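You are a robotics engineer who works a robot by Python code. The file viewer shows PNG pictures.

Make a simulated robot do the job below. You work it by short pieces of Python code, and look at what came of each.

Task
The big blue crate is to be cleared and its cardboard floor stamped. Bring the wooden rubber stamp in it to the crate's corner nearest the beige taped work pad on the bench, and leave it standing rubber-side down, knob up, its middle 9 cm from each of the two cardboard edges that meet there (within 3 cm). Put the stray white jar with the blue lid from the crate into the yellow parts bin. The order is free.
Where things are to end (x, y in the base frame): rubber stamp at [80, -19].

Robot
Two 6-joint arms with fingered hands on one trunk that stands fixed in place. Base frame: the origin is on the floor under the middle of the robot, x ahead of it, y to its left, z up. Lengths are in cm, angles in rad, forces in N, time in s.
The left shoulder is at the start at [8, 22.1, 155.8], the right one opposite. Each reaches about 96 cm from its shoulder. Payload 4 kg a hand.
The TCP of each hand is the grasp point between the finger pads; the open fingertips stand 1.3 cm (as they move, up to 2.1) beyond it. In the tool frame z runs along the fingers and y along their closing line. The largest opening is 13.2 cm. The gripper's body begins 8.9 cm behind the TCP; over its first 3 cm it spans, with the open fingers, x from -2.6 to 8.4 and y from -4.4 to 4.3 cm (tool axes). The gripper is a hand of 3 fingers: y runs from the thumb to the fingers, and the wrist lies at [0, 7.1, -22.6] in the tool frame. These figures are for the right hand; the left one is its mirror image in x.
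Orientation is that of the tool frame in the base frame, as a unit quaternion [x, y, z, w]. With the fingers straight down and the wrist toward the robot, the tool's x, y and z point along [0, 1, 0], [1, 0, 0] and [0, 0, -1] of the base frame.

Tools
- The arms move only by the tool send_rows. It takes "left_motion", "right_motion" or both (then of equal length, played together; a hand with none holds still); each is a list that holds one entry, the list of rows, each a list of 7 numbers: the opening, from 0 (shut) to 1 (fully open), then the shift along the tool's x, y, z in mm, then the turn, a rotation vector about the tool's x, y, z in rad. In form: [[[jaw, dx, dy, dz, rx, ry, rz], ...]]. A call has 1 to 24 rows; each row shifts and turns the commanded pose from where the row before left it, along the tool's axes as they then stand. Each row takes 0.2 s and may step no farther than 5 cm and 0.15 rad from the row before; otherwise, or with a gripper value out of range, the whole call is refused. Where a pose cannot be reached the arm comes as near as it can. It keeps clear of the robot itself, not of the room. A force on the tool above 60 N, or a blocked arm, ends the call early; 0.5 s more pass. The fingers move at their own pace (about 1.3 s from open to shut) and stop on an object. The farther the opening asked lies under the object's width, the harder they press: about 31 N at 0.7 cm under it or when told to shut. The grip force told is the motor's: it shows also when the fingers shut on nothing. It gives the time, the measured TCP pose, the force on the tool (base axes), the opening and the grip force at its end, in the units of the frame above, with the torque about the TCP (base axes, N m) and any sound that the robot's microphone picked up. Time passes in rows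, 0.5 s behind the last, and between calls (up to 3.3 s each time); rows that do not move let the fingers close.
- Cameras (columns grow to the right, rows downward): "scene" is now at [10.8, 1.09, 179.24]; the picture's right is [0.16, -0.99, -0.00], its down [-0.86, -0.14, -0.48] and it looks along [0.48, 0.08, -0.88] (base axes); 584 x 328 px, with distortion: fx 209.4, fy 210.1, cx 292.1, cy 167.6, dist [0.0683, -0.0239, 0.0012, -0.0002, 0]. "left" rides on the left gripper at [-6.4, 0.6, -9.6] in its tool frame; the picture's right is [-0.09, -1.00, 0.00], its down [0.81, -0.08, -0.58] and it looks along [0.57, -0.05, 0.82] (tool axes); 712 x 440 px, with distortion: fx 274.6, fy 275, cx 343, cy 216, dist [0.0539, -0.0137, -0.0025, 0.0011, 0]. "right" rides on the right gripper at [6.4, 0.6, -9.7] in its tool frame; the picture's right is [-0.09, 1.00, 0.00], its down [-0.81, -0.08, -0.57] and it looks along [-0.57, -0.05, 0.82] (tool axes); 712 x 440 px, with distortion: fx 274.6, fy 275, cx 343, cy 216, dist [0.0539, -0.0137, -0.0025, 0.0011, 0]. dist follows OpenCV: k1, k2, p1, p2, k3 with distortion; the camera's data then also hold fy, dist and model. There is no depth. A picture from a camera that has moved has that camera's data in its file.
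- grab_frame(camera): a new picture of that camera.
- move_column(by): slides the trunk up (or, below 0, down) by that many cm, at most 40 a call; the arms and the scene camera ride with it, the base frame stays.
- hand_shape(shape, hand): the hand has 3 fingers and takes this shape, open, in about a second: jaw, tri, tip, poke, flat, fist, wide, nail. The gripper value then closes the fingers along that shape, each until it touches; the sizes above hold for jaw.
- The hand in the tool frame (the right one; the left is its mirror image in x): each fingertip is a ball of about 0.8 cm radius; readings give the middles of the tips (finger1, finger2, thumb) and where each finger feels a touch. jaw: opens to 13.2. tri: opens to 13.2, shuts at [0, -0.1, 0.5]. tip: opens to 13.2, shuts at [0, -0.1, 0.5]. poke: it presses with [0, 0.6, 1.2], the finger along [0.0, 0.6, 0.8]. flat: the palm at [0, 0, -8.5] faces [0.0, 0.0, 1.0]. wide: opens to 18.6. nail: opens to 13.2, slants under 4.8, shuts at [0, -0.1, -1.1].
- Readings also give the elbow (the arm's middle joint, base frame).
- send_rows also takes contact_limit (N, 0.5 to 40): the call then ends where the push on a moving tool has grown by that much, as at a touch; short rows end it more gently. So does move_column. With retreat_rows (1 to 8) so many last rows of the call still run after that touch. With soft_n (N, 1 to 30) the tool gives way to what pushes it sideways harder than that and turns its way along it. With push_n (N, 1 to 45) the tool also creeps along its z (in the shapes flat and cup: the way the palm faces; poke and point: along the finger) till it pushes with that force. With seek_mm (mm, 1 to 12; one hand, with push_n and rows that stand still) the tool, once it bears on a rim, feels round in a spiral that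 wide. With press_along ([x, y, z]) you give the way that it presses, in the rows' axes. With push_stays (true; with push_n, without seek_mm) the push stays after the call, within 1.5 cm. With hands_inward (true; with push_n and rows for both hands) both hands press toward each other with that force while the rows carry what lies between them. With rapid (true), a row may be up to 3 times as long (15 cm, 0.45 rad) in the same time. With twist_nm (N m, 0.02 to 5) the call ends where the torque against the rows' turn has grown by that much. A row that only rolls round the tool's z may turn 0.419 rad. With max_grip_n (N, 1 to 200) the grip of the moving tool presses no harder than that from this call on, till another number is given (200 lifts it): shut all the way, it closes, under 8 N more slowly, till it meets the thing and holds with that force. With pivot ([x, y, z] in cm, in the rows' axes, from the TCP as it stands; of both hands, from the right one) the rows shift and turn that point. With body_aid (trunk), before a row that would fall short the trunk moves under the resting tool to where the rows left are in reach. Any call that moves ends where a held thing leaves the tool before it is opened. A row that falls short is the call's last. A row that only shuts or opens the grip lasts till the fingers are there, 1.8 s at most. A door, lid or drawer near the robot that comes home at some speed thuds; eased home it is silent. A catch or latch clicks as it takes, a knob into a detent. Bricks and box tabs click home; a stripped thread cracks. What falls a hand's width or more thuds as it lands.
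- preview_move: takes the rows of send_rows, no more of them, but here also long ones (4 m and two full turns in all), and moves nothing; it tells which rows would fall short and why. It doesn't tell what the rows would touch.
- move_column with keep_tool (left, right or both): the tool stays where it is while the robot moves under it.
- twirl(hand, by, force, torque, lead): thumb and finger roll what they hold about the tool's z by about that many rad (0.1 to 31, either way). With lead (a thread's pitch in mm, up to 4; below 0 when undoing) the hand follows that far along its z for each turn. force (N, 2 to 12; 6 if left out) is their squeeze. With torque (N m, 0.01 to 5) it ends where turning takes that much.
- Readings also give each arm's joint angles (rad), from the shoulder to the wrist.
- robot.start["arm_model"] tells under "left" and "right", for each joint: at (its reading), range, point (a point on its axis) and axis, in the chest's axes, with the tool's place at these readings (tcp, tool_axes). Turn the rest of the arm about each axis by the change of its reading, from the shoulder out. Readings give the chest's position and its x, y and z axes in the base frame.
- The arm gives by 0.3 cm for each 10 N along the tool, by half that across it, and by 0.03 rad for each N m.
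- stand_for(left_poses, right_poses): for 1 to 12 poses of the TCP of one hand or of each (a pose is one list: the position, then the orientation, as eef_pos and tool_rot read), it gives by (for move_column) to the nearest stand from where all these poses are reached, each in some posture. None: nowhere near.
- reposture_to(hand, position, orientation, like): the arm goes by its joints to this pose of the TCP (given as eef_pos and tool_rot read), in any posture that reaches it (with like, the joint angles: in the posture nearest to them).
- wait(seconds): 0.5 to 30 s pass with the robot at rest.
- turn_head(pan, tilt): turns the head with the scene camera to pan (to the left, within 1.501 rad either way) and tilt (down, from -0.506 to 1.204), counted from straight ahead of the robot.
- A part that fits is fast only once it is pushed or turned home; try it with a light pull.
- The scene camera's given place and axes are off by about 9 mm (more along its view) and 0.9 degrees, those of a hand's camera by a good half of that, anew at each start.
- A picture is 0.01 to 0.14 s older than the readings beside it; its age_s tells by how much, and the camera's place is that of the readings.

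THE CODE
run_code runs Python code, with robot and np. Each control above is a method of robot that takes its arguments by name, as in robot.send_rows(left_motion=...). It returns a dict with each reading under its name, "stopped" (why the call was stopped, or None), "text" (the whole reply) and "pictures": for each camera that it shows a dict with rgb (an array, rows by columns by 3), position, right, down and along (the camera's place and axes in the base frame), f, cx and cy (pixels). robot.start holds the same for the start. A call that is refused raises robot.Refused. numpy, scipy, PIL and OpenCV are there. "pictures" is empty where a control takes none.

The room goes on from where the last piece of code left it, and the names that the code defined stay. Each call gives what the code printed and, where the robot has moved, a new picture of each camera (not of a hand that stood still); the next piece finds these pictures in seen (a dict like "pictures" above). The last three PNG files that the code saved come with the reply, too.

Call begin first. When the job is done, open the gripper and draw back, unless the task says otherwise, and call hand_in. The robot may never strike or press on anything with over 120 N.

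Request:
begin()

```text
The code runs in /workdir/runs/start0.
time: 0.0
left_eef_pos: [67.4, 11.28, 106.02]
left_tool_rot: [0.707, 0.707, 0.0, -0.001]
left_contact_force: [0.3, 0.9, 0.0]
left_torque: [-0.05, 0.0, 0.01]
left_grip_width: 13.22
left_grasp_force: 0.0
left_shape: jaw
left_fingertips: [[-1.2, 7.37, 0.55], [1.17, 7.41, 0.5], [0.06, -7.56, 0.39]]
left_joint angles: [-0.161, 1.063, 0.0, 0.262, 0.113, -2.012, 0.173]
left_elbow: [41.94, 16.83, 140.66]
right_eef_pos: [60.09, -22.09, 94.23]
right_tool_rot: [0.707, 0.707, 0.0, -0.002]
right_contact_force: [1.1, 0.7, 0.2]
right_torque: [-0.01, -0.03, 0.0]
right_grip_width: 13.16
right_grasp_force: 0.0
right_shape: jaw
right_fingertips: [[1.21, 7.42, 0.49], [-1.19, 7.39, 0.55], [0.03, -7.53, 0.42]]
right_joint angles: [0.0, 0.674, 0.0, 0.654, 0.0, -2.025, 0.0]
right_elbow: [34.58, -21.91, 129.0]
trunk travel left (down, up): [-81.1, 2.9]
chest position: [0.66, -0.0, 155.88]
chest axes: [[1.0, 0.0, -0.0039], [0.0, 1.0, 0.0003], [0.0039, -0.0003, 1.0]]
head pan, tilt: [0.159, 1.061]
at 0 s; pictures: scene, right, left
```

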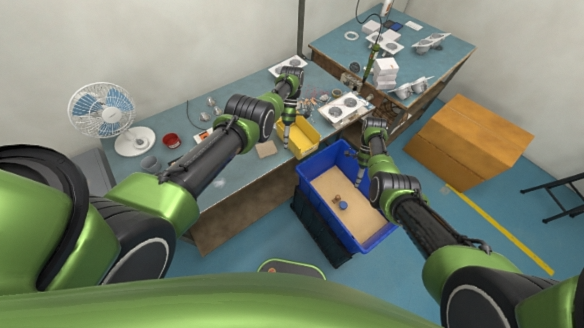

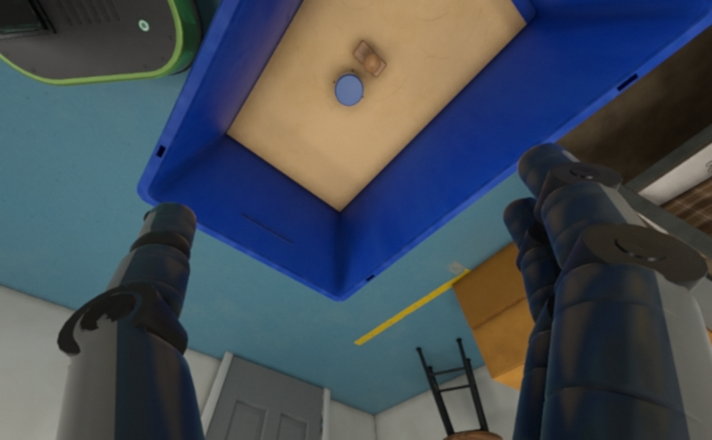

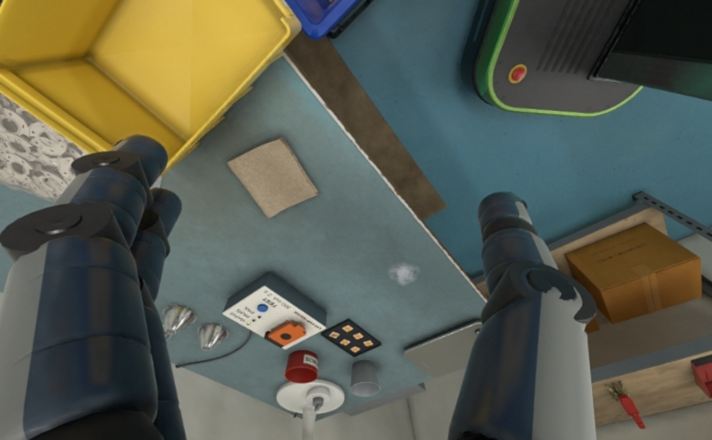

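```python
import cv2, json
from PIL import Image
st=robot.start
print(st.keys())
for k,v in st['pictures'].items():
    print(k,{a:(b if a!='rgb' else b.shape) for a,b in v.items()})
print(st['arm_model'])
def save(p,name,scale=2,crop=None):
    im=Image.fromarray(p['rgb'])
    if crop: im=im.crop(crop)
    im=im.resize((int(im.width*scale),int(im.height*scale)),Image.LANCZOS)
    im.save(name)
P0=st['pictures']
save(P0['scene'],'s.png',4,(230,80,450,290))
save(P0['right'],'r.png',2)
save(P0['left'],'l.png',2)
```

```text
dict_keys(['stopped', 'text', 'time', 'left_eef_pos', 'left_tool_rot', 'left_contact_force', 'left_torque', 'left_grip_width', 'left_grasp_force', 'left_shape', 'left_fingertips', 'left_joint angles', 'left_elbow', 'right_eef_pos', 'right_tool_rot', 'right_contact_force', 'right_torque', 'right_grip_width', 'right_grasp_force', 'right_shape', 'right_fingertips', 'right_joint angles', 'right_elbow', 'trunk travel left (down, up)', 'chest position', 'chest axes', 'head pan, tilt', 'pictures', 'arm_model'])
scene {'position': array([ 10.8 ,   1.09, 179.24]), 'right': array([ 1.588e-01, -9.873e-01, -9.000e-04]), 'down': array([-0.864 , -0.1385, -0.4841]), 'along': array([ 0.4779,  0.0777, -0.875 ]), 'f': 209.4, 'cx': 292.1, 'cy': 167.6, 'fy': 210.1, 'dist': array([ 0.0683, -0.0239,  0.0012, -0.0002,  0.    ]), 'model': 'radial', 'age_s': 0.109, 'rgb': (328, 584, 3)}
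right {'position': array([ 60.77, -15.69, 103.78]), 'right': array([ 0.9957, -0.0923, -0.0012]), 'down': array([-0.0748, -0.8141,  0.5759]), 'along': array([-0.0542, -0.5733, -0.8176]), 'f': 274.6, 'cx': 343.0, 'cy': 216.0, 'fy': 275.0, 'dist': array([ 0.0539, -0.0137, -0.0025,  0.0011,  0.    ]), 'model': 'radial', 'age_s': 0.11, 'rgb': (440, 712, 3)}
left {'position': array([ 68.14,   4.9 , 115.71]), 'right': array([-0.9957, -0.0929,  0.0024]), 'down': array([-0.0746,  0.8147,  0.575 ]), 'along': array([-0.0553,  0.5723, -0.8182]), 'f': 274.6, 'cx': 343.0, 'cy': 216.0, 'fy': 275.0, 'dist': array([ 0.0539, -0.0137, -0.0025,  0.0011,  0.    ]), 'model': 'radial', 'age_s': 0.114, 'rgb': (440, 712, 3)}
{'left': {'at': [-0.16144, 1.0636, 0.0, 0.2625, 0.11397, -2.01289, 0.17314], 'range': [[-1.8675, 1.8675], [-1.15192, 2.16421], [0.0, 0.0], [0.03491, 2.56563], [-2.86234, 2.86234], [-2.00713, 2.00713], [-3.00197, 3.00197]], 'point': [[7.35, 22.13, 10.4], [7.39, 22.13, 0.04], [17.12, 20.55, -5.39], [41.62, 16.56, -14.73], [51.22, 15.0, -21.02], [73.51, 11.38, -26.57], [69.04, 11.38, -31.96]], 'axis': [[-0.0039, 0.0003, 1.0], [-0.1607, -0.987, -0.0003], [0.0, 0.0, 0.0], [-0.1607, -0.987, -0.0003], [-0.9585, 0.156, 0.2385], [-0.1328, -0.985, 0.1102], [0.638, 0.0001, 0.77]], 'slides': [False, False, False, False, False, False, False], 'tcp': [66.58, 11.37, -49.17], 'tool_axes': [[0.0001, 1.0, -0.0003], [1.0, -0.0001, 0.0062], [0.0062, -0.0003, -1.0]]}, 'right': {'at': [0.0, 0.67457, 0.0, 0.65537, 0.0, -2.02528, 0.0], 'range': [[-1.8675, 1.8675], [-1.15192, 2.16421], [0.0, 0.0], [0.03491, 2.56563], [-2.86234, 2.86234], [-2.00713, 2.00713], [-3.00197, 3.00197]], 'point': [[7.35, -22.03, 10.41], [7.39, -22.03, 0.05], [14.45, -22.04, -8.71], [33.88, -22.04, -26.76], [43.63, -22.05, -33.02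], [66.23, -22.05, -38.48], [61.77, -22.05, -43.88]], 'axis': [[0.0039, -0.0003, -1.0], [-0.0001, -1.0, 0.0003], [0.0, 0.0, 0.0], [-0.0001, -1.0, 0.0003], [0.972, -0.0001, -0.2349], [0.0, -1.0, 0.0003], [-0.6378, -0.0002, -0.7702]], 'slides': [False, False, False, False, False, False, False], 'tcp': [59.31, -22.06, -61.09], 'tool_axes': [[0.0, 1.0, -0.0003], [1.0, 0.0, 0.0066], [0.0066, -0.0003, -1.0]]}}
at 0 s; pictures: s.png, r.png, l.png
```

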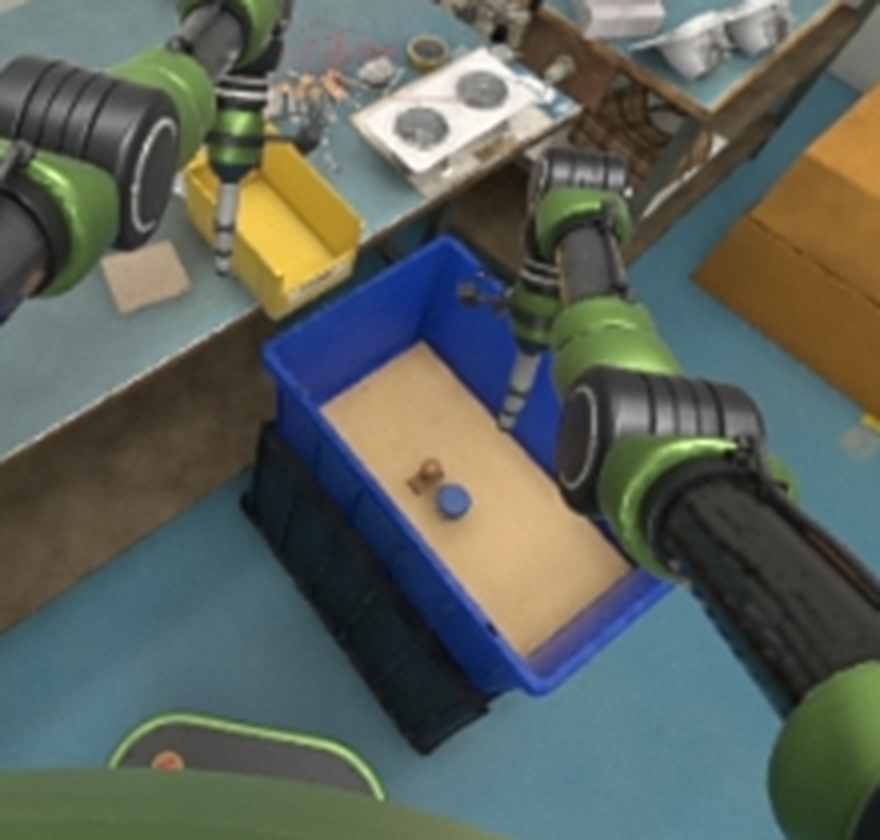

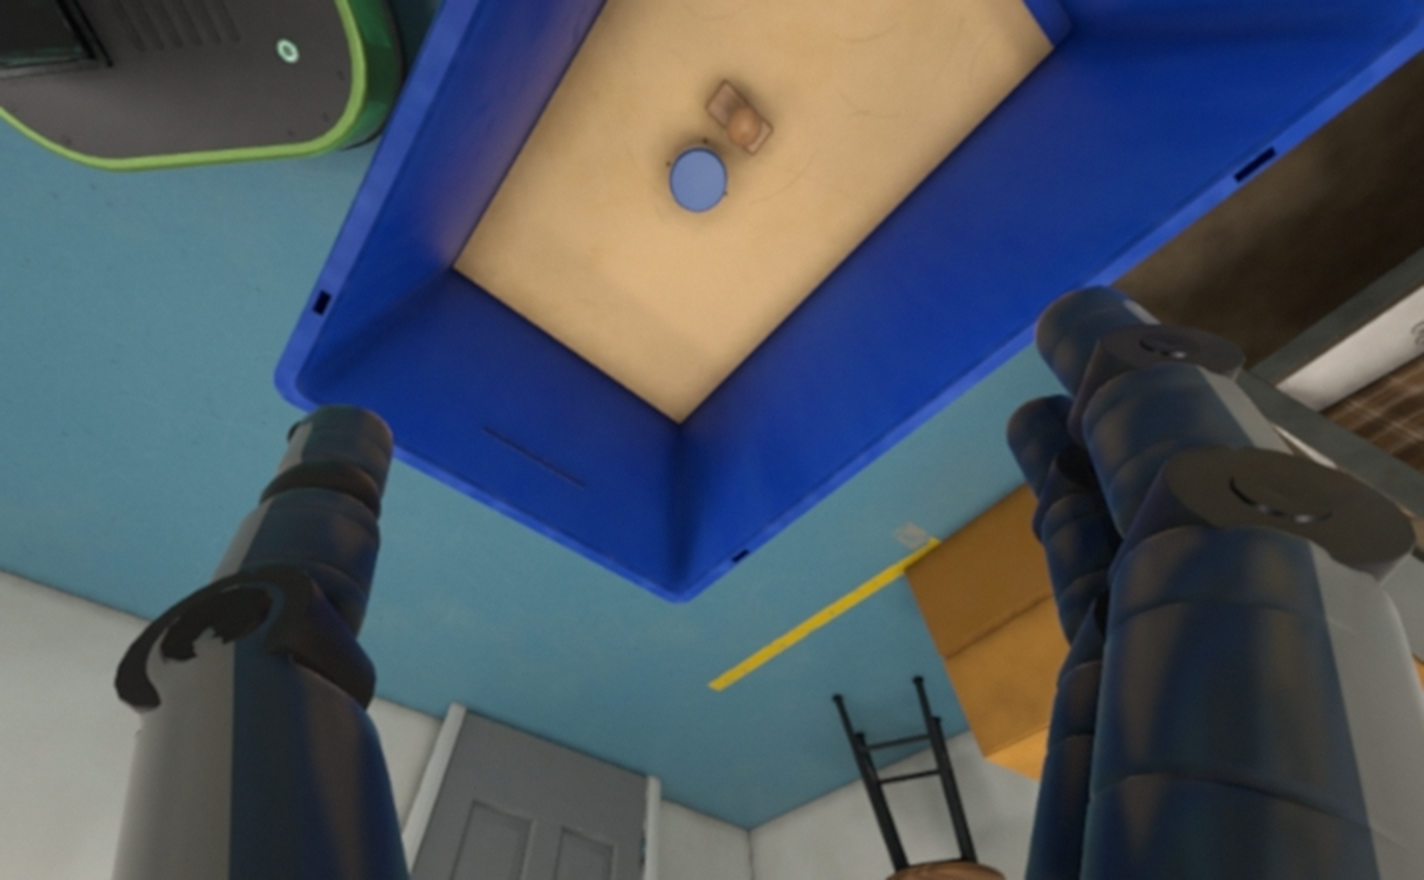

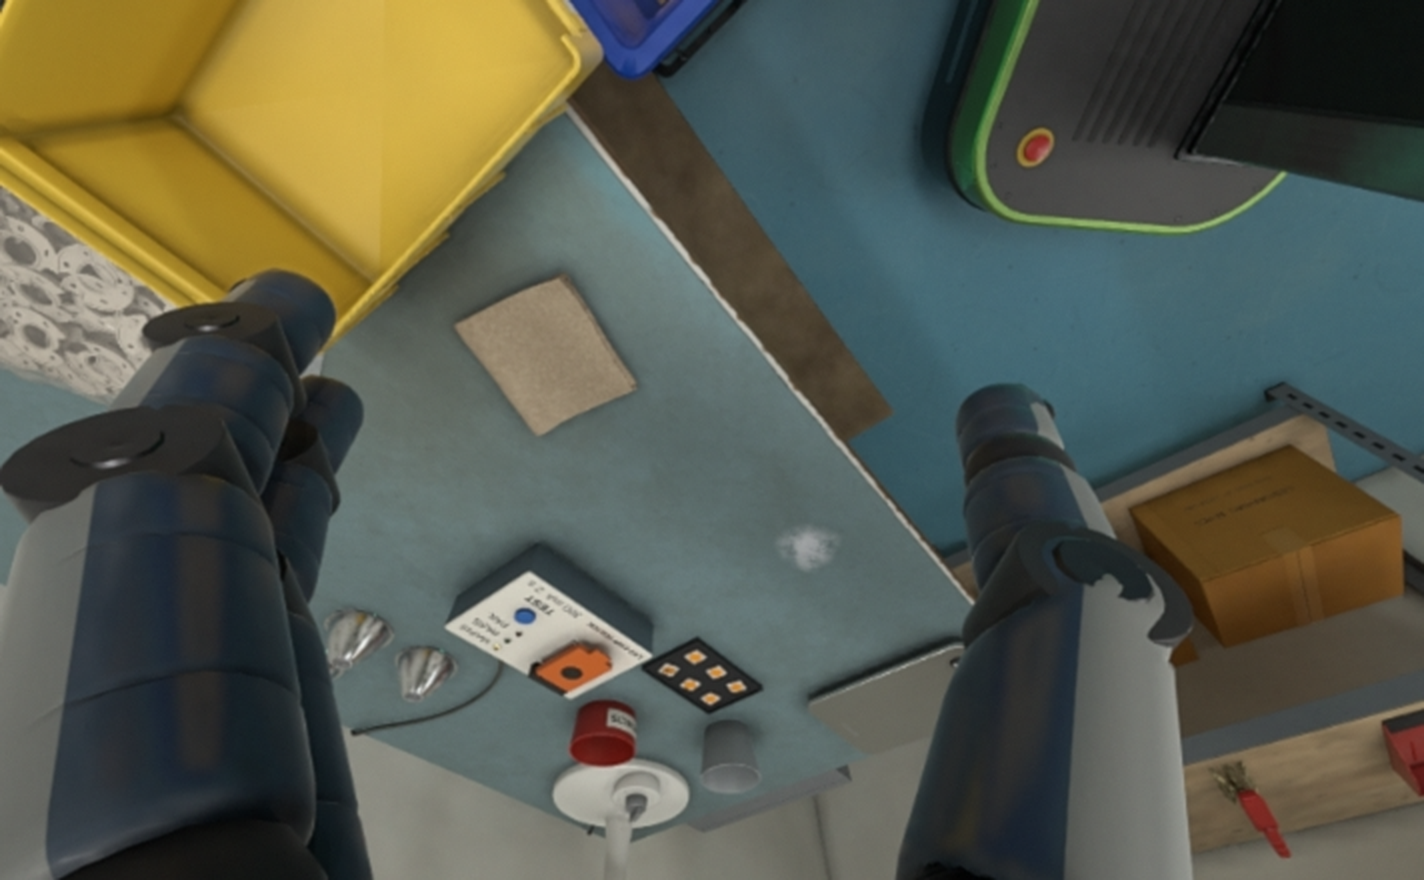

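```python
from scipy.spatial.transform import Rotation as Rot
np.set_printoptions(precision=2,suppress=True,linewidth=150)
def K(p): return np.array([[p['f'],0,p['cx']],[0,p['fy'],p['cy']],[0,0,1.]])
def ray(p,u,v):
    n=cv2.undistortPointsIter(np.array([[[u,v]]],float),K(p),np.array(p['dist'],float),None,None,(cv2.TERM_CRITERIA_COUNT|cv2.TERM_CRITERIA_EPS,50,1e-8))[0,0]
    d=n[0]*np.array(p['right'])+n[1]*np.array(p['down'])+np.array(p['along'])
    return np.array(p['position'],float),d/np.linalg.norm(d)
def onz(p,u,v,z):
    o,d=ray(p,u,v); return o+d*(z-o[2])/d[2]
def tri(*obs):
    A=np.zeros((3,3));b=np.zeros(3);R=[]
    for p,u,v in obs:
        o,d=ray(p,u,v);M=np.eye(3)-np.outer(d,d);A+=M;b+=M@o;R.append((M,o))
    x=np.linalg.solve(A,b)
    return x,[round(float(np.linalg.norm(M@(x-o))),2) for M,o in R]
def proj(p,X):
    X=np.atleast_2d(np.array(X,float))-p['position']
    c=np.stack([X@p['right'],X@p['down'],X@p['along']],1)
    return cv2.projectPoints(c,np.zeros(3),np.zeros(3),K(p),np.array(p['dist'],float))[0][:,0]
S=P0['scene'];R=P0['right'];L=P0['left']
def s4(u,v): return (S,230+u/4-.5,80+v/4-.5)
def r2(u,v): return (R,u/2-.5,v/2-.5)
def l2(u,v): return (L,u/2-.5,v/2-.5)
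print('lid',tri(s4(453,500),r2(698,180)))
print('knob',tri(s4(432,470),r2(743,126)))
print('floor far-left corner',tri(s4(421,343),r2(1054,46)))
print('floor near-right',tri(s4(526,660),r2(453,267)))
print('rim near-right',tri(s4(538,694),r2(277,385)))
print('rim near-left',tri(s4(263,352),l2(628,75)))
print('pad',tri(s4(170,240),l2(456,325)),tri(s4(189,290),l2(565,276)),tri(s4(122,313),l2(636,386)))
```

```text
lid (array([ 60.73, -25.13,  48.29]), [1.12, 1.12])
knob (array([ 65.09, -21.37,  48.47]), [1.0, 1.0])
floor far-left corner (array([103.17, -20.9 ,  23.95]), [0.52, 0.52])
floor near-right (array([ 37.08, -32.63,  52.18]), [1.59, 1.59])
rim near-right (array([ 30.21, -31.87,  69.55]), [1.04, 1.04])
rim near-left (array([72.04,  8.31, 67.8 ]), [0.8, 0.8])
pad (array([85.  , 25.35, 74.63]), [0.48, 0.48]) (array([75.98, 20.33, 75.57]), [0.61, 0.61]) (array([70.43, 29.16, 75.63]), [0.61, 0.61])
at 0 s; pictures: none, as the robot has not moved
```

```python
last=st
def upd(r):
    global last
    last={**last,**r}; return r
def pose(h): return np.array(last[h+'_eef_pos'],float),Rot.from_quat(last[h+'_tool_rot'])
DOWN=Rot.from_matrix(np.array([[0,1,0],[1,0,0],[0,0,-1.]]).T)
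jaw={'left':1.,'right':1.}
def mkrows(h,p1,R1=None,j=None,step=3.0,astep=0.1,start=None):
    p0,R0=start or pose(h)
    if R1 is None: R1=R0
    if j is None: j=jaw[h]
    p1=np.array(p1,float)
    rv=(R0.inv()*R1).as_rotvec()
    n=max(1,int(np.ceil(max(np.linalg.norm(p1-p0)/step,np.linalg.norm(rv)/astep))))
    rows=[]
    for i in range(n):
        Ri=R0*Rot.from_rotvec(rv*i/n)
        d=Ri.inv().apply((p1-p0)/n)*10
        rows.append([float(j),*map(float,d),*map(float,rv/n)])
    return rows
def rep(h):
    print(h,'pos',last[h+'_eef_pos'],'rot',last[h+'_tool_rot'],'F',last[h+'_contact_force'],'w',last[h+'_grip_width'],'g',last[h+'_grasp_force'],'q',last[h+'_joint angles'],'elbow',last[h+'_elbow'],'chest',last['chest position'][2],'stopped',last.get('stopped'))
def go(h,p1,R1=None,j=None,step=3.0,astep=0.1,**kw):
    rows=mkrows(h,p1,R1,j,step,astep)
    if j is not None: jaw[h]=j
    for i in range(0,len(rows),24):
        r=upd(robot.send_rows(**{h+'_motion':[rows[i:i+24]]},**kw))
        if r['stopped']: print(r['text']);break
    rep(h); return r
def prev(h,p1,R1=None):
    r=robot.preview_move(**{h+'_motion':[mkrows(h,p1,R1,step=8,astep=.25)]}); print(r['text'])
def grab(c):
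    return robot.grab_frame(camera=c)['pictures'][c]
for z in (40,43,46,50):
    print(z,[onz(*a,z)[:2] for a in (s4(320,407),s4(421,343),s4(526,660),r2(453,267),r2(681,423),r2(1054,46))])
prev('right',[60,-10,98],DOWN*Rot.from_rotvec([0,0.4,0]))
prev('right',[60,-10,96],DOWN)
```

```text
40 [array([77.62, -0.95]), array([ 94.02, -18.33]), array([ 39.74, -37.66]), array([ 31.68, -34.58]), array([ 55.86, -58.63]), array([ 94.31, -20.13])]
43 [array([76.18, -0.9 ]), array([ 92.23, -17.91]), array([ 39.12, -36.83]), array([ 33.05, -33.69]), array([ 56.09, -56.61]), array([ 92.73, -19.92])]
46 [array([74.74, -0.86]), array([ 90.44, -17.49]), array([ 38.49, -35.99]), array([ 34.42, -32.8 ]), array([ 56.32, -54.59]), array([ 91.15, -19.71])]
50 [array([72.82, -0.8 ]), array([ 88.04, -16.94]), array([ 37.66, -34.88]), array([ 36.24, -31.62]), array([ 56.63, -51.9 ]), array([ 89.05, -19.43])]
right hand would fall short: row 1, 2 (row 1: joint 5 at its end (1 is at the shoulder); short by 5.3 cm and 0.175 rad; no clear posture reaches the last pose from here; it does with the tool turned by [0.0, -0.244, -0.105] rad about the base axes; with body_aid the robot looks for a place from which the rows are in reach)
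right fingertips at the last pose, as now bent (base frame): [[67.1, -8.7, 98.2], [67.1, -10.9, 97.2], [52.2, -9.8, 97.7]]
right hand would fall short: row 1, 2 (row 1: joint 5 at its end (1 is at the shoulder); short by 4.1 cm and 0.0 rad; no clear posture reaches the last pose from here; it does with the tool turned by [0.192, -0.192, 0.0] rad about the base axes; with body_aid the robot looks for a place from which the rows are in reach)
right fingertips at the last pose, as now bent (base frame): [[67.1, -8.8, 95.6], [67.1, -11.2, 95.7], [52.2, -10.0, 95.7]]
at 0 s; pictures: scene
```

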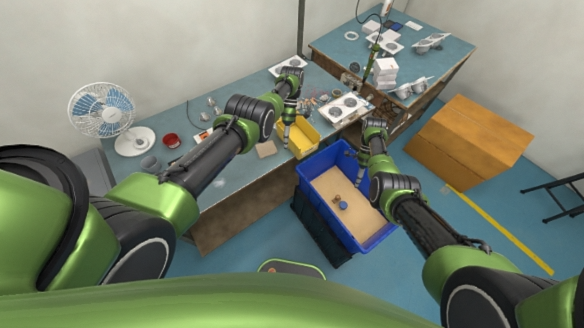

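```python
from scipy.optimize import least_squares
AM=st['arm_model']
def fk(h,q,chest=None,pts=False):
    m=AM[h]; Rm=np.eye(3); t=np.zeros(3); P=[]
    for i in range(7):
        p=np.array(m['point'][i]); a=np.array(m['axis'][i])
        P.append(Rm@p+t)
        if np.linalg.norm(a)<.5: continue
        Ri=Rot.from_rotvec(a/np.linalg.norm(a)*(q[i]-m['at'][i])).as_matrix()
        t=Rm@(p-Ri@p)+t; Rm=Rm@Ri
    c=np.array(last['chest position'],float)
    if chest is not None: c[2]=chest
    CA=np.array(st['chest axes']).T
    pos=CA@(Rm@np.array(m['tcp'])+t)+c
    Ro=CA@Rm@np.array(m['tool_axes']).T
    if pts: return pos,Rot.from_matrix(Ro),[CA@p+c for p in P]
    return pos,Rot.from_matrix(Ro)
IDX=[0,1,3,4,5,6]
def ik(h,p,Rr,chest=None,q0=None):
    m=AM[h]; rg=np.array(m['range'])[IDX]
    q0=np.array(last[h+'_joint angles'] if q0 is None else q0,float)
    x0=np.clip(q0[IDX],rg[:,0]+1e-3,rg[:,1]-1e-3)
    def f(x):
        q=np.zeros(7);q[IDX]=x
        a,b=fk(h,q,chest); return np.r_[a-p,30*(b*Rr.inv()).as_rotvec()]
    s=least_squares(f,x0,bounds=(rg[:,0],rg[:,1]))
    q=np.zeros(7);q[IDX]=s.x
    return q,np.linalg.norm(s.fun)
def yaw(deg): return Rot.from_euler('z',deg,degrees=True)*DOWN
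print(fk('right',st['right_joint angles'])[0])
for P_,name in (([61,-25,47],'jar'),([80,-19,48],'goal'),([61,-25,85],'over jar'),([85,5,95],'over bin')):
  for ch in (156,135,125,115):
    out=[]
    for yw in (-135,-90,-45,0,45,90,135):
        q,e=ik('right',np.array(P_,float),yaw(yw),ch,q0=[0,.67,0,.65,0,-1.8,np.radians(yw)*.7])
        out.append(f"{yw}:{e:.1f}/{q[5]:.2f}")
    print(name,ch,out)
save(S,'s.png',8,(300,70,400,150))
```

```text
[ 59.66 -22.04  94.49]
jar 156 ['-135:26.4/0.43', '-90:27.8/-0.73', '-45:29.3/-0.94', '0:29.8/-1.00', '45:29.1/-0.91', '90:27.6/-0.69', '135:26.2/0.39']
jar 135 ['-135:8.9/0.53', '-90:11.3/-0.93', '-45:13.5/-1.20', '0:14.2/-1.28', '45:13.2/-1.17', '90:11.0/-0.88', '135:8.6/0.46']
jar 125 ['-135:1.5/0.63', '-90:4.5/-1.08', '-45:7.1/-1.37', '0:8.0/-1.47', '45:6.8/-1.34', '90:4.1/-1.03', '135:1.2/0.56']
jar 115 ['-135:4.7/0.74', '-90:0.0/-1.41', '-45:1.6/-1.57', '0:2.6/-1.67', '45:1.3/-1.54', '90:0.0/-1.36', '135:5.1/0.66']
goal 156 ['-135:35.2/0.37', '-90:36.8/-0.68', '-45:38.5/-0.92', '0:39.2/-1.02', '45:38.6/-0.94', '90:37.0/-0.72', '135:35.4/0.40']
goal 135 ['-135:19.5/0.43', '-90:21.9/-0.84', '-45:24.2/-1.13', '0:25.2/-1.25', '45:24.4/-1.15', '90:22.1/-0.87', '135:19.7/0.48']
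goal 125 ['-135:13.0/0.51', '-90:15.8/-0.95', '-45:18.5/-1.26', '0:19.7/-1.39', '45:18.7/-1.29', '90:16.1/-0.99', '135:13.2/0.56']
goal 115 ['-135:7.3/0.62', '-90:10.6/-1.08', '-45:13.7/-1.42', '0:15.0/-1.56', '45:13.9/-1.44', '90:10.9/-1.12', '135:7.6/0.67']
over jar 156 ['-135:2.8/0.69', '-90:0.3/-1.21', '-45:3.2/-1.51', '0:4.1/-1.61', '45:2.8/-1.48', '90:0.0/-1.21', '135:3.3/0.61']
over jar 135 ['-135:24.4/-0.93', '-90:0.0/-1.88', '-45:5.6/-2.01', '0:4.5/-1.95', '45:5.2/-2.01', '90:0.0/-1.82', '135:21.7/-1.01']
over jar 125 ['-135:25.3/-1.66', '-90:12.0/-1.70', '-45:8.5/-2.01', '0:8.7/-2.01', '45:8.9/-1.99', '90:12.6/-1.65', '135:22.5/-1.54']
over jar 115 ['-135:21.5/-2.01', '-90:13.7/-1.85', '-45:12.0/-2.01', '0:14.3/-2.01', '45:11.7/-2.01', '90:14.3/-1.79', '135:19.6/-2.01']
over bin 156 ['-135:14.7/-0.14', '-90:13.7/-0.91', '-45:17.2/-1.31', '0:19.4/-1.54', '45:19.2/-1.53', '90:16.7/-1.26', '135:13.2/0.85']
over bin 135 ['-135:13.4/-0.49', '-90:7.5/-1.18', '-45:11.5/-1.59', '0:14.1/-1.86', '45:13.9/-1.84', '90:11.0/-1.54', '135:27.6/-0.00']
over bin 125 ['-135:14.1/-0.66', '-90:6.1/-1.30', '-45:10.3/-1.72', '0:13.0/-2.00', '45:12.7/-1.97', '90:9.7/-1.66', '135:30.2/-0.27']
over bin 115 ['-135:14.9/-0.82', '-90:5.9/-1.40', '-45:10.1/-1.82', '0:13.0/-2.01', '45:12.7/-2.01', '90:9.5/-1.77', '135:32.3/-0.54']
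at 0 s; pictures: s.png
```

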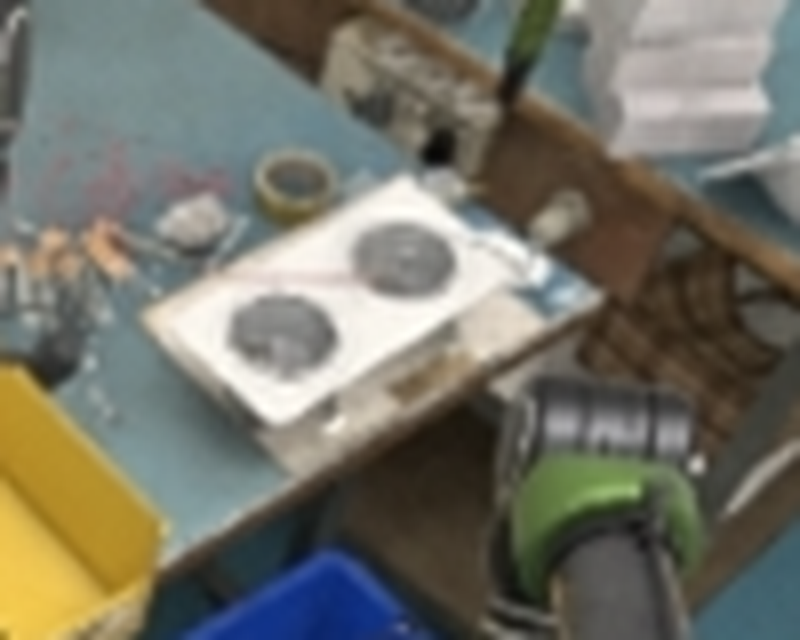

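```python
def ori(yw,tilt,az=0):
    a=np.radians(az); ax=np.array([np.sin(a),-np.cos(a),0])
    return Rot.from_rotvec(ax*np.radians(tilt))*yaw(yw)
print(ori(-90,30).as_matrix())
def pathcheck(h,wps,chest=None,q0=None,start=None,n=6,verbose=True):
    p0,R0=start or pose(h); q=np.array(last[h+'_joint angles'] if q0 is None else q0)
    for p1,R1 in wps:
        p1=np.array(p1,float); rv=(R0.inv()*R1).as_rotvec(); es=[]
        for t in np.linspace(0,1,n+1)[1:]:
            q,e=ik(h,p0+(p1-p0)*t,R0*Rot.from_rotvec(rv*t),chest,q); es.append(round(e,1))
        P=fk(h,q,chest,True)[2]
        if verbose: print(p1,es,q,'elb',P[3],'wr',P[5])
        p0,R0=p1,R1
    return q
pathcheck('left',[([70,12,112],ori(30,25)),([74,8,114],ori(80,35)),([72,-2,114],ori(70,35,-15)),([80,8,118],ori(80,40,-10))])
pathcheck('right',[([62,-22,96],ori(-30,20)),([64,-22,96],ori(-90,30)),([55,-35,96],ori(-90,30)),([75,-20,104],ori(-90,35))])
```

```text
[[ 0.87  0.    0.5 ]
 [ 0.   -1.    0.  ]
 [ 0.5   0.   -0.87]]
[ 70.  12. 112.] [np.float64(0.8), np.float64(2.0), np.float64(2.7), np.float64(2.6), np.float64(1.7), np.float64(0.5)] [-0.11  0.62  0.    1.28  0.39 -2.01  0.71] elb [ 32.64  19.3  127.47] wr [ 66.06  15.46 134.72]
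[ 74.   8. 114.] [np.float64(0.0), np.float64(0.0), np.float64(0.0), np.float64(0.0), np.float64(0.0), np.float64(0.0)] [-0.13  0.49  0.    1.44  0.63 -1.41  1.38] elb [ 29.01  19.34 124.69] wr [ 62.07  14.96 133.18]
[ 72.  -2. 114.] [np.float64(0.0), np.float64(0.0), np.float64(0.0), np.float64(0.0), np.float64(0.0), np.float64(0.0)] [-0.26  0.52  0.    1.38  0.71 -1.42  1.32] elb [ 29.34  16.54 125.29] wr [ 61.81   8.02 132.83]
[ 80.   8. 118.] [np.float64(0.0), np.float64(0.0), np.float64(0.0), np.float64(0.0), np.float64(0.0), np.float64(0.0)] [-0.08  0.64  0.    1.25  0.78 -1.35  1.25] elb [ 33.4   20.12 128.08] wr [ 66.95  17.48 135.28]
[ 62. -22.  96.] [np.float64(0.0), np.float64(0.0), np.float64(0.0), np.float64(0.0), np.float64(0.0), np.float64(0.0)] [ 0.07  0.39  0.    1.19  0.32 -1.87  0.45] elb [ 25.88 -23.23 122.71] wr [ 60.04 -25.54 119.3 ]
[ 64. -22.  96.] [np.float64(0.0), np.float64(0.0), np.float64(0.0), np.float64(0.0), np.float64(0.0), np.float64(0.0)] [ 0.16  0.2   0.    1.36  0.81 -1.28  1.09] elb [ 19.   -23.75 119.87] wr [ 52.72 -29.07 115.54]
[ 55. -35.  96.] [np.float64(0.0), np.float64(0.0), np.float64(0.0), np.float64(0.0), np.float64(0.0), np.float64(0.0)] [ 0.51  0.08  0.    1.51  0.85 -1.56  0.87] elb [ 13.86 -25.29 118.8 ] wr [ 43.72 -42.07 115.54]
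[ 75. -20. 104.] [np.float64(0.0), np.float64(0.0), np.float64(0.0), np.float64(0.0), np.float64(0.0), np.float64(0.0)] [ 0.09  0.45  0.    1.19  0.81 -1.23  1.13] elb [ 27.83 -23.87 123.86] wr [ 62.06 -27.07 122.48]
at 0 s; pictures: none, as the robot has not moved
```

```python
V={}
go('left',[71,12,110],ori(20,30))
go('left',[74,10,114],ori(80,35)); V['l1']=grab('left')
go('right',[62,-22,96],ori(-30,20))
go('right',[64,-22,96],ori(-90,30)); V['r1']=grab('right')
save(V['l1'],'l.png',2);save(V['r1'],'r.png',2)
```

```text
left pos [67.46, 11.33, 106.15] rot [0.704, 0.711, 0.002, 0.001] F [0.4, 0.3, 1.3] w 13.22 g 0.1 q [-0.161, 1.061, 0.0, 0.269, 0.117, -2.011, 0.182] elbow [42.16, 16.37, 140.85] chest 155.9 stopped None
left pos [68.16, 11.25, 106.41] rot [0.689, 0.725, 0.0, 0.01] F [0.4, -0.1, 0.2] w 13.22 g 0.1 q [-0.152, 1.056, 0.0, 0.286, 0.154, -2.007, 0.216] elbow [42.01, 16.89, 140.46] chest 155.9 stopped None
right pos [61.7, -21.92, 95.8] rot [0.845, 0.509, 0.139, 0.082] F [0.1, 0.1, -0.3] w 13.16 g 0.0 q [0.061, 0.393, 0.0, 1.197, 0.305, -1.902, 0.426] elbow [25.32, -23.31, 122.42] chest 155.68 stopped None
right pos [63.99, -21.97, 96.13] rot [0.966, 0.001, 0.259, -0.001] F [0.5, 0.4, 0.6] w 13.16 g 0.1 q [0.155, 0.188, 0.0, 1.381, 0.812, -1.288, 1.094] elbow [18.86, -23.61, 119.7] chest 155.68 stopped None
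at 7 s; pictures: scene, right, left, l.png, r.png
```

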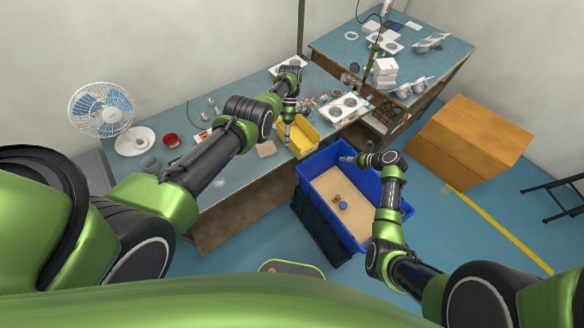

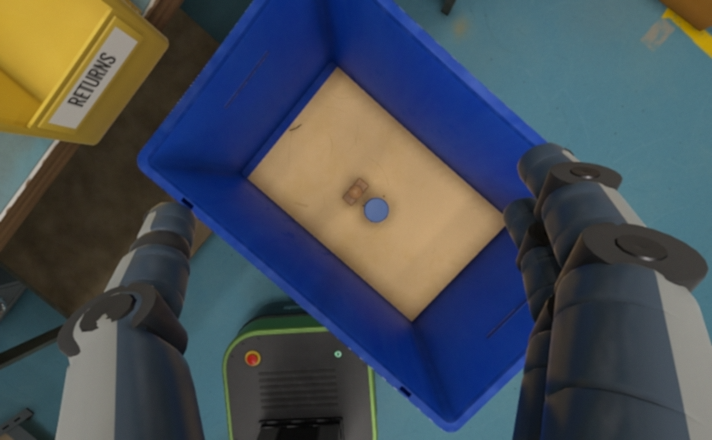

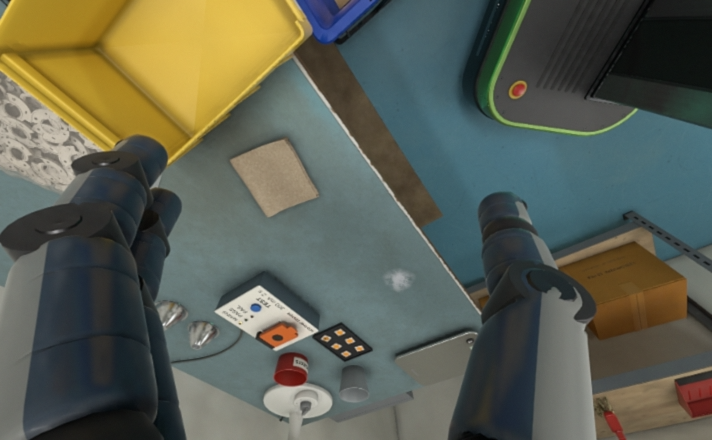

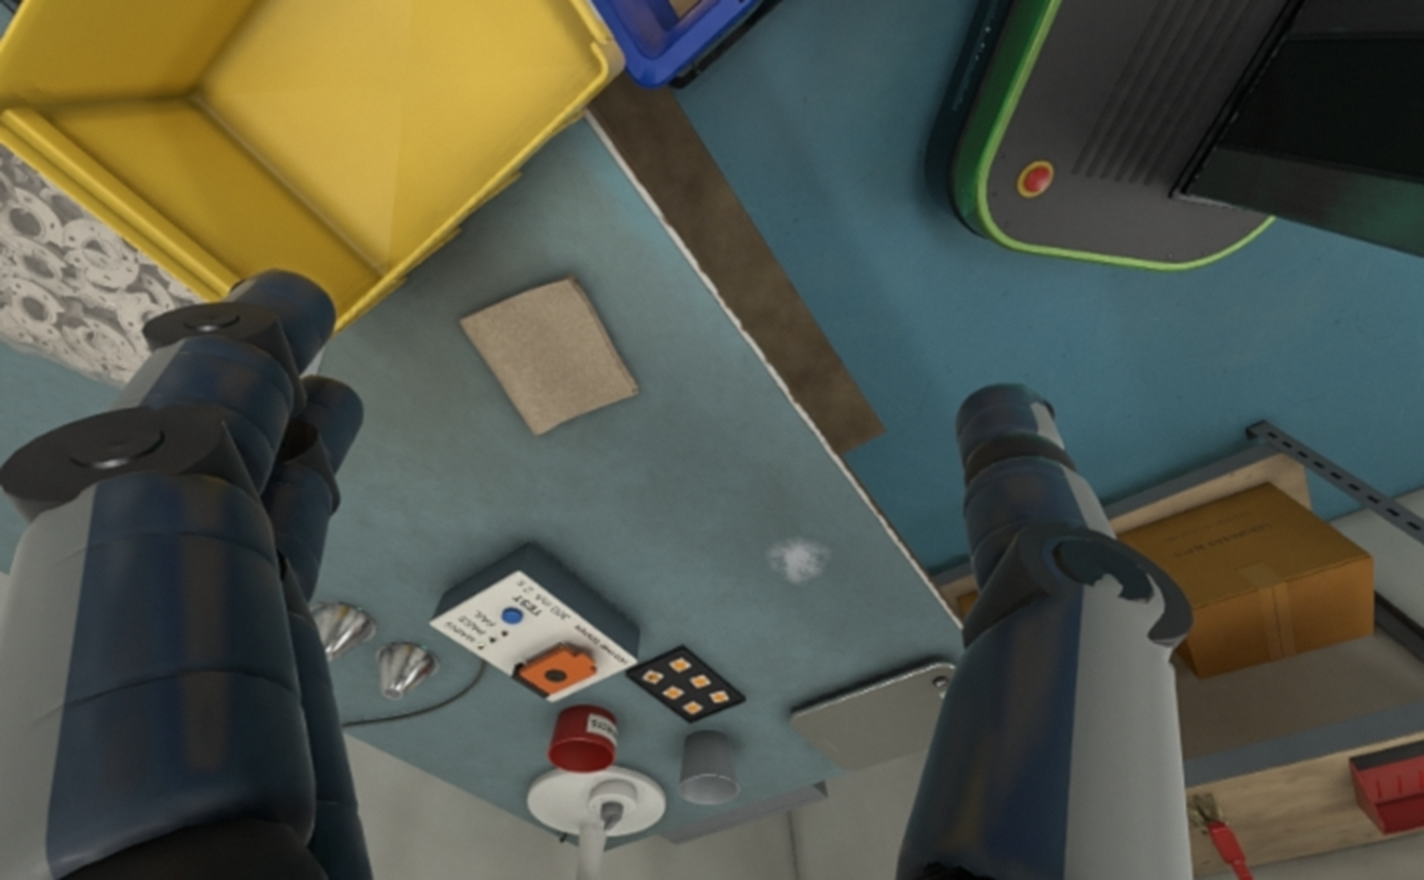

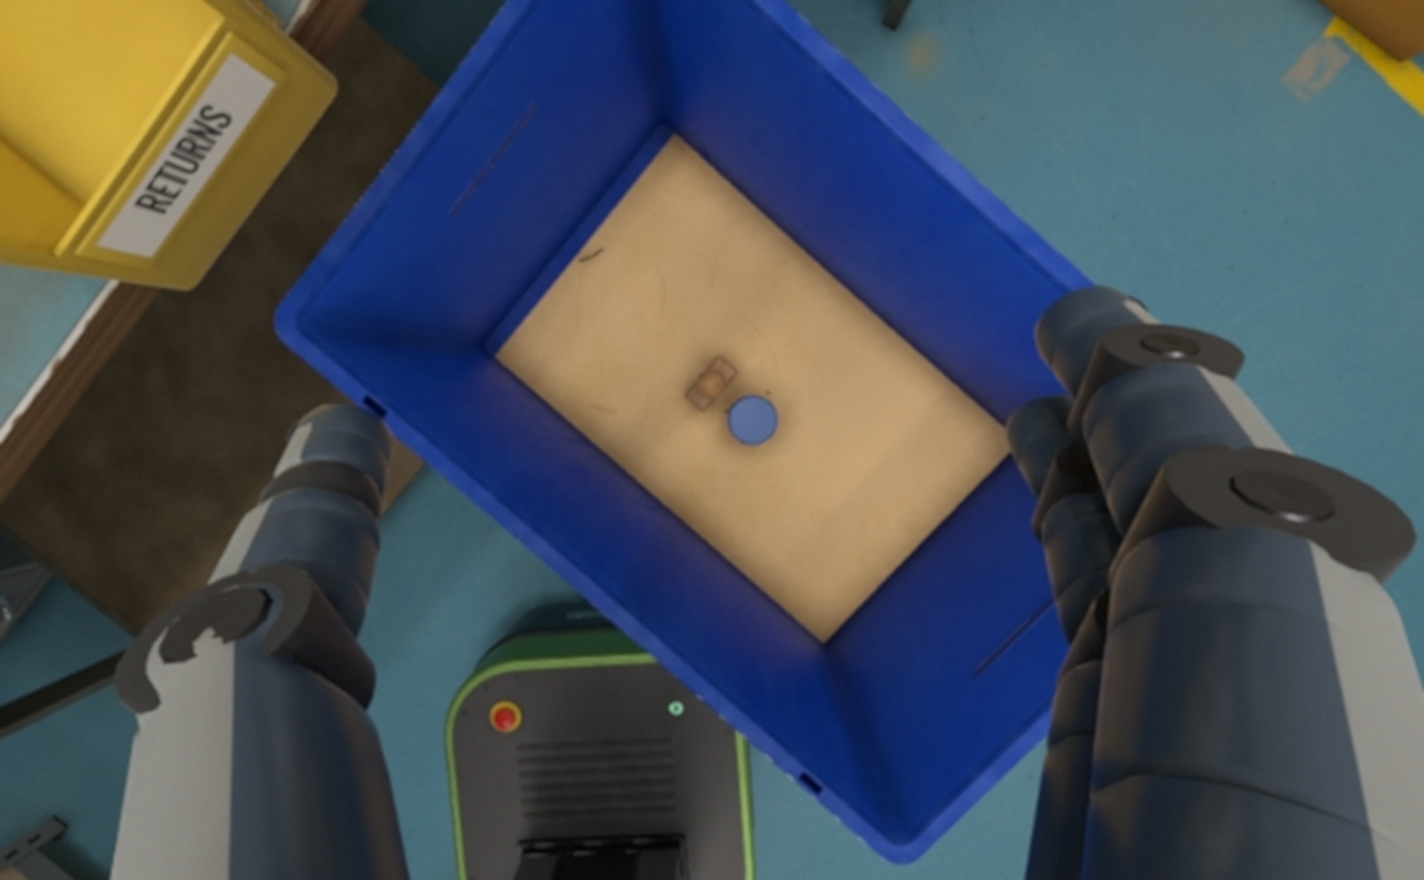

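```python
def send(h,rows,**kw):
    for i in range(0,len(rows),24):
        r=upd(robot.send_rows(**{h+'_motion':[rows[i:i+24]]},**kw))
        if r['stopped'] or 'short' in r['text']:
            print('!!',[l for l in r['text'].split('\n') if not l.startswith(('left_','right_','chest','trunk','head'))]);break
    return r
def go(h,p1,R1=None,j=None,step=3.0,astep=0.1,**kw):
    rows=mkrows(h,p1,R1,j,step,astep)
    if j is not None: jaw[h]=j
    r=send(h,rows,**kw); rep(h); return r
def goj(h,p1,R1,q0=None,dry=False,**kw):
    qa=np.array(last[h+'_joint angles']); qb,e=ik(h,np.array(p1,float),R1,None,q0)
    assert e<.3,e
    n=max(2,int(np.abs(qb-qa).max()/0.05)+1)
    cur=pose(h); off=cur[0]-fk(h,qa)[0]; rows=[]
    for t in np.linspace(0,1,n+1)[1:]:
        p,Rr=fk(h,qa+(qb-qa)*t); p=p+off*(1-t)
        if dry: print(p)
        rows+=mkrows(h,p,Rr,None,4.5,.14,start=cur); cur=(p,Rr)
    if dry: return
    r=send(h,rows,**kw); rep(h); return r
goj('left',[74,10,114],ori(80,35),dry=True)
goj('left',[74,10,114],ori(80,35)); V['l1']=grab('left')
go('right',[76,-22,102],ori(-90,38)); V['r2']=grab('right')
go('right',[56,-38,94],ori(-90,32)); V['r3']=grab('right')
save(V['l1'],'l.png',2);save(V['r2'],'r.png',2);save(V['r3'],'r3.png',2)
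```

```text
[ 69.01  11.23 106.18]
[ 69.86  11.17 105.99]
[ 70.66  11.12 105.87]
[ 71.41  11.08 105.8 ]
[ 72.11  11.05 105.79]
[ 72.75  11.02 105.83]
[ 73.33  10.99 105.93]
[ 73.85  10.97 106.08]
[ 74.31  10.95 106.28]
[ 74.72  10.93 106.53]
[ 75.06  10.91 106.82]
[ 75.33  10.89 107.15]
[ 75.55  10.86 107.53]
[ 75.71  10.83 107.94]
[ 75.8   10.8  108.39]
[ 75.83  10.75 108.88]
[ 75.81  10.7  109.4 ]
[ 75.72  10.64 109.96]
[ 75.58  10.57 110.55]
[ 75.37  10.48 111.17]
[ 75.11  10.38 111.83]
[ 74.8   10.27 112.52]
[ 74.43  10.14 113.24]
[ 74.  10. 114.]
left pos [73.49, 9.98, 114.2] rot [0.084, 0.949, 0.028, 0.301] F [-0.4, 0.2, 0.2] w 13.22 g 0.1 q [-0.098, 0.466, 0.0, 1.497, 0.641, -1.454, 1.365] elbow [27.67, 20.18, 123.99] chest 155.73 stopped None
right pos [75.87, -21.98, 102.14] rot [0.945, 0.001, 0.326, 0.001] F [0.7, -0.2, 0.3] w 13.16 g 0.1 q [0.127, 0.454, 0.0, 1.124, 0.855, -1.178, 1.012] elbow [27.8, -24.69, 123.74] chest 155.82 stopped None
right pos [56.12, -38.05, 93.74] rot [0.96, -0.002, 0.279, 0.0] F [-1.1, 0.1, 0.5] w 13.16 g 0.0 q [0.569, 0.127, 0.0, 1.375, 0.869, -1.524, 0.74] elbow [15.15, -26.62, 119.12] chest 155.82 stopped None
at 17 s; pictures: scene, right, left, l.png, r.png, r3.png
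```

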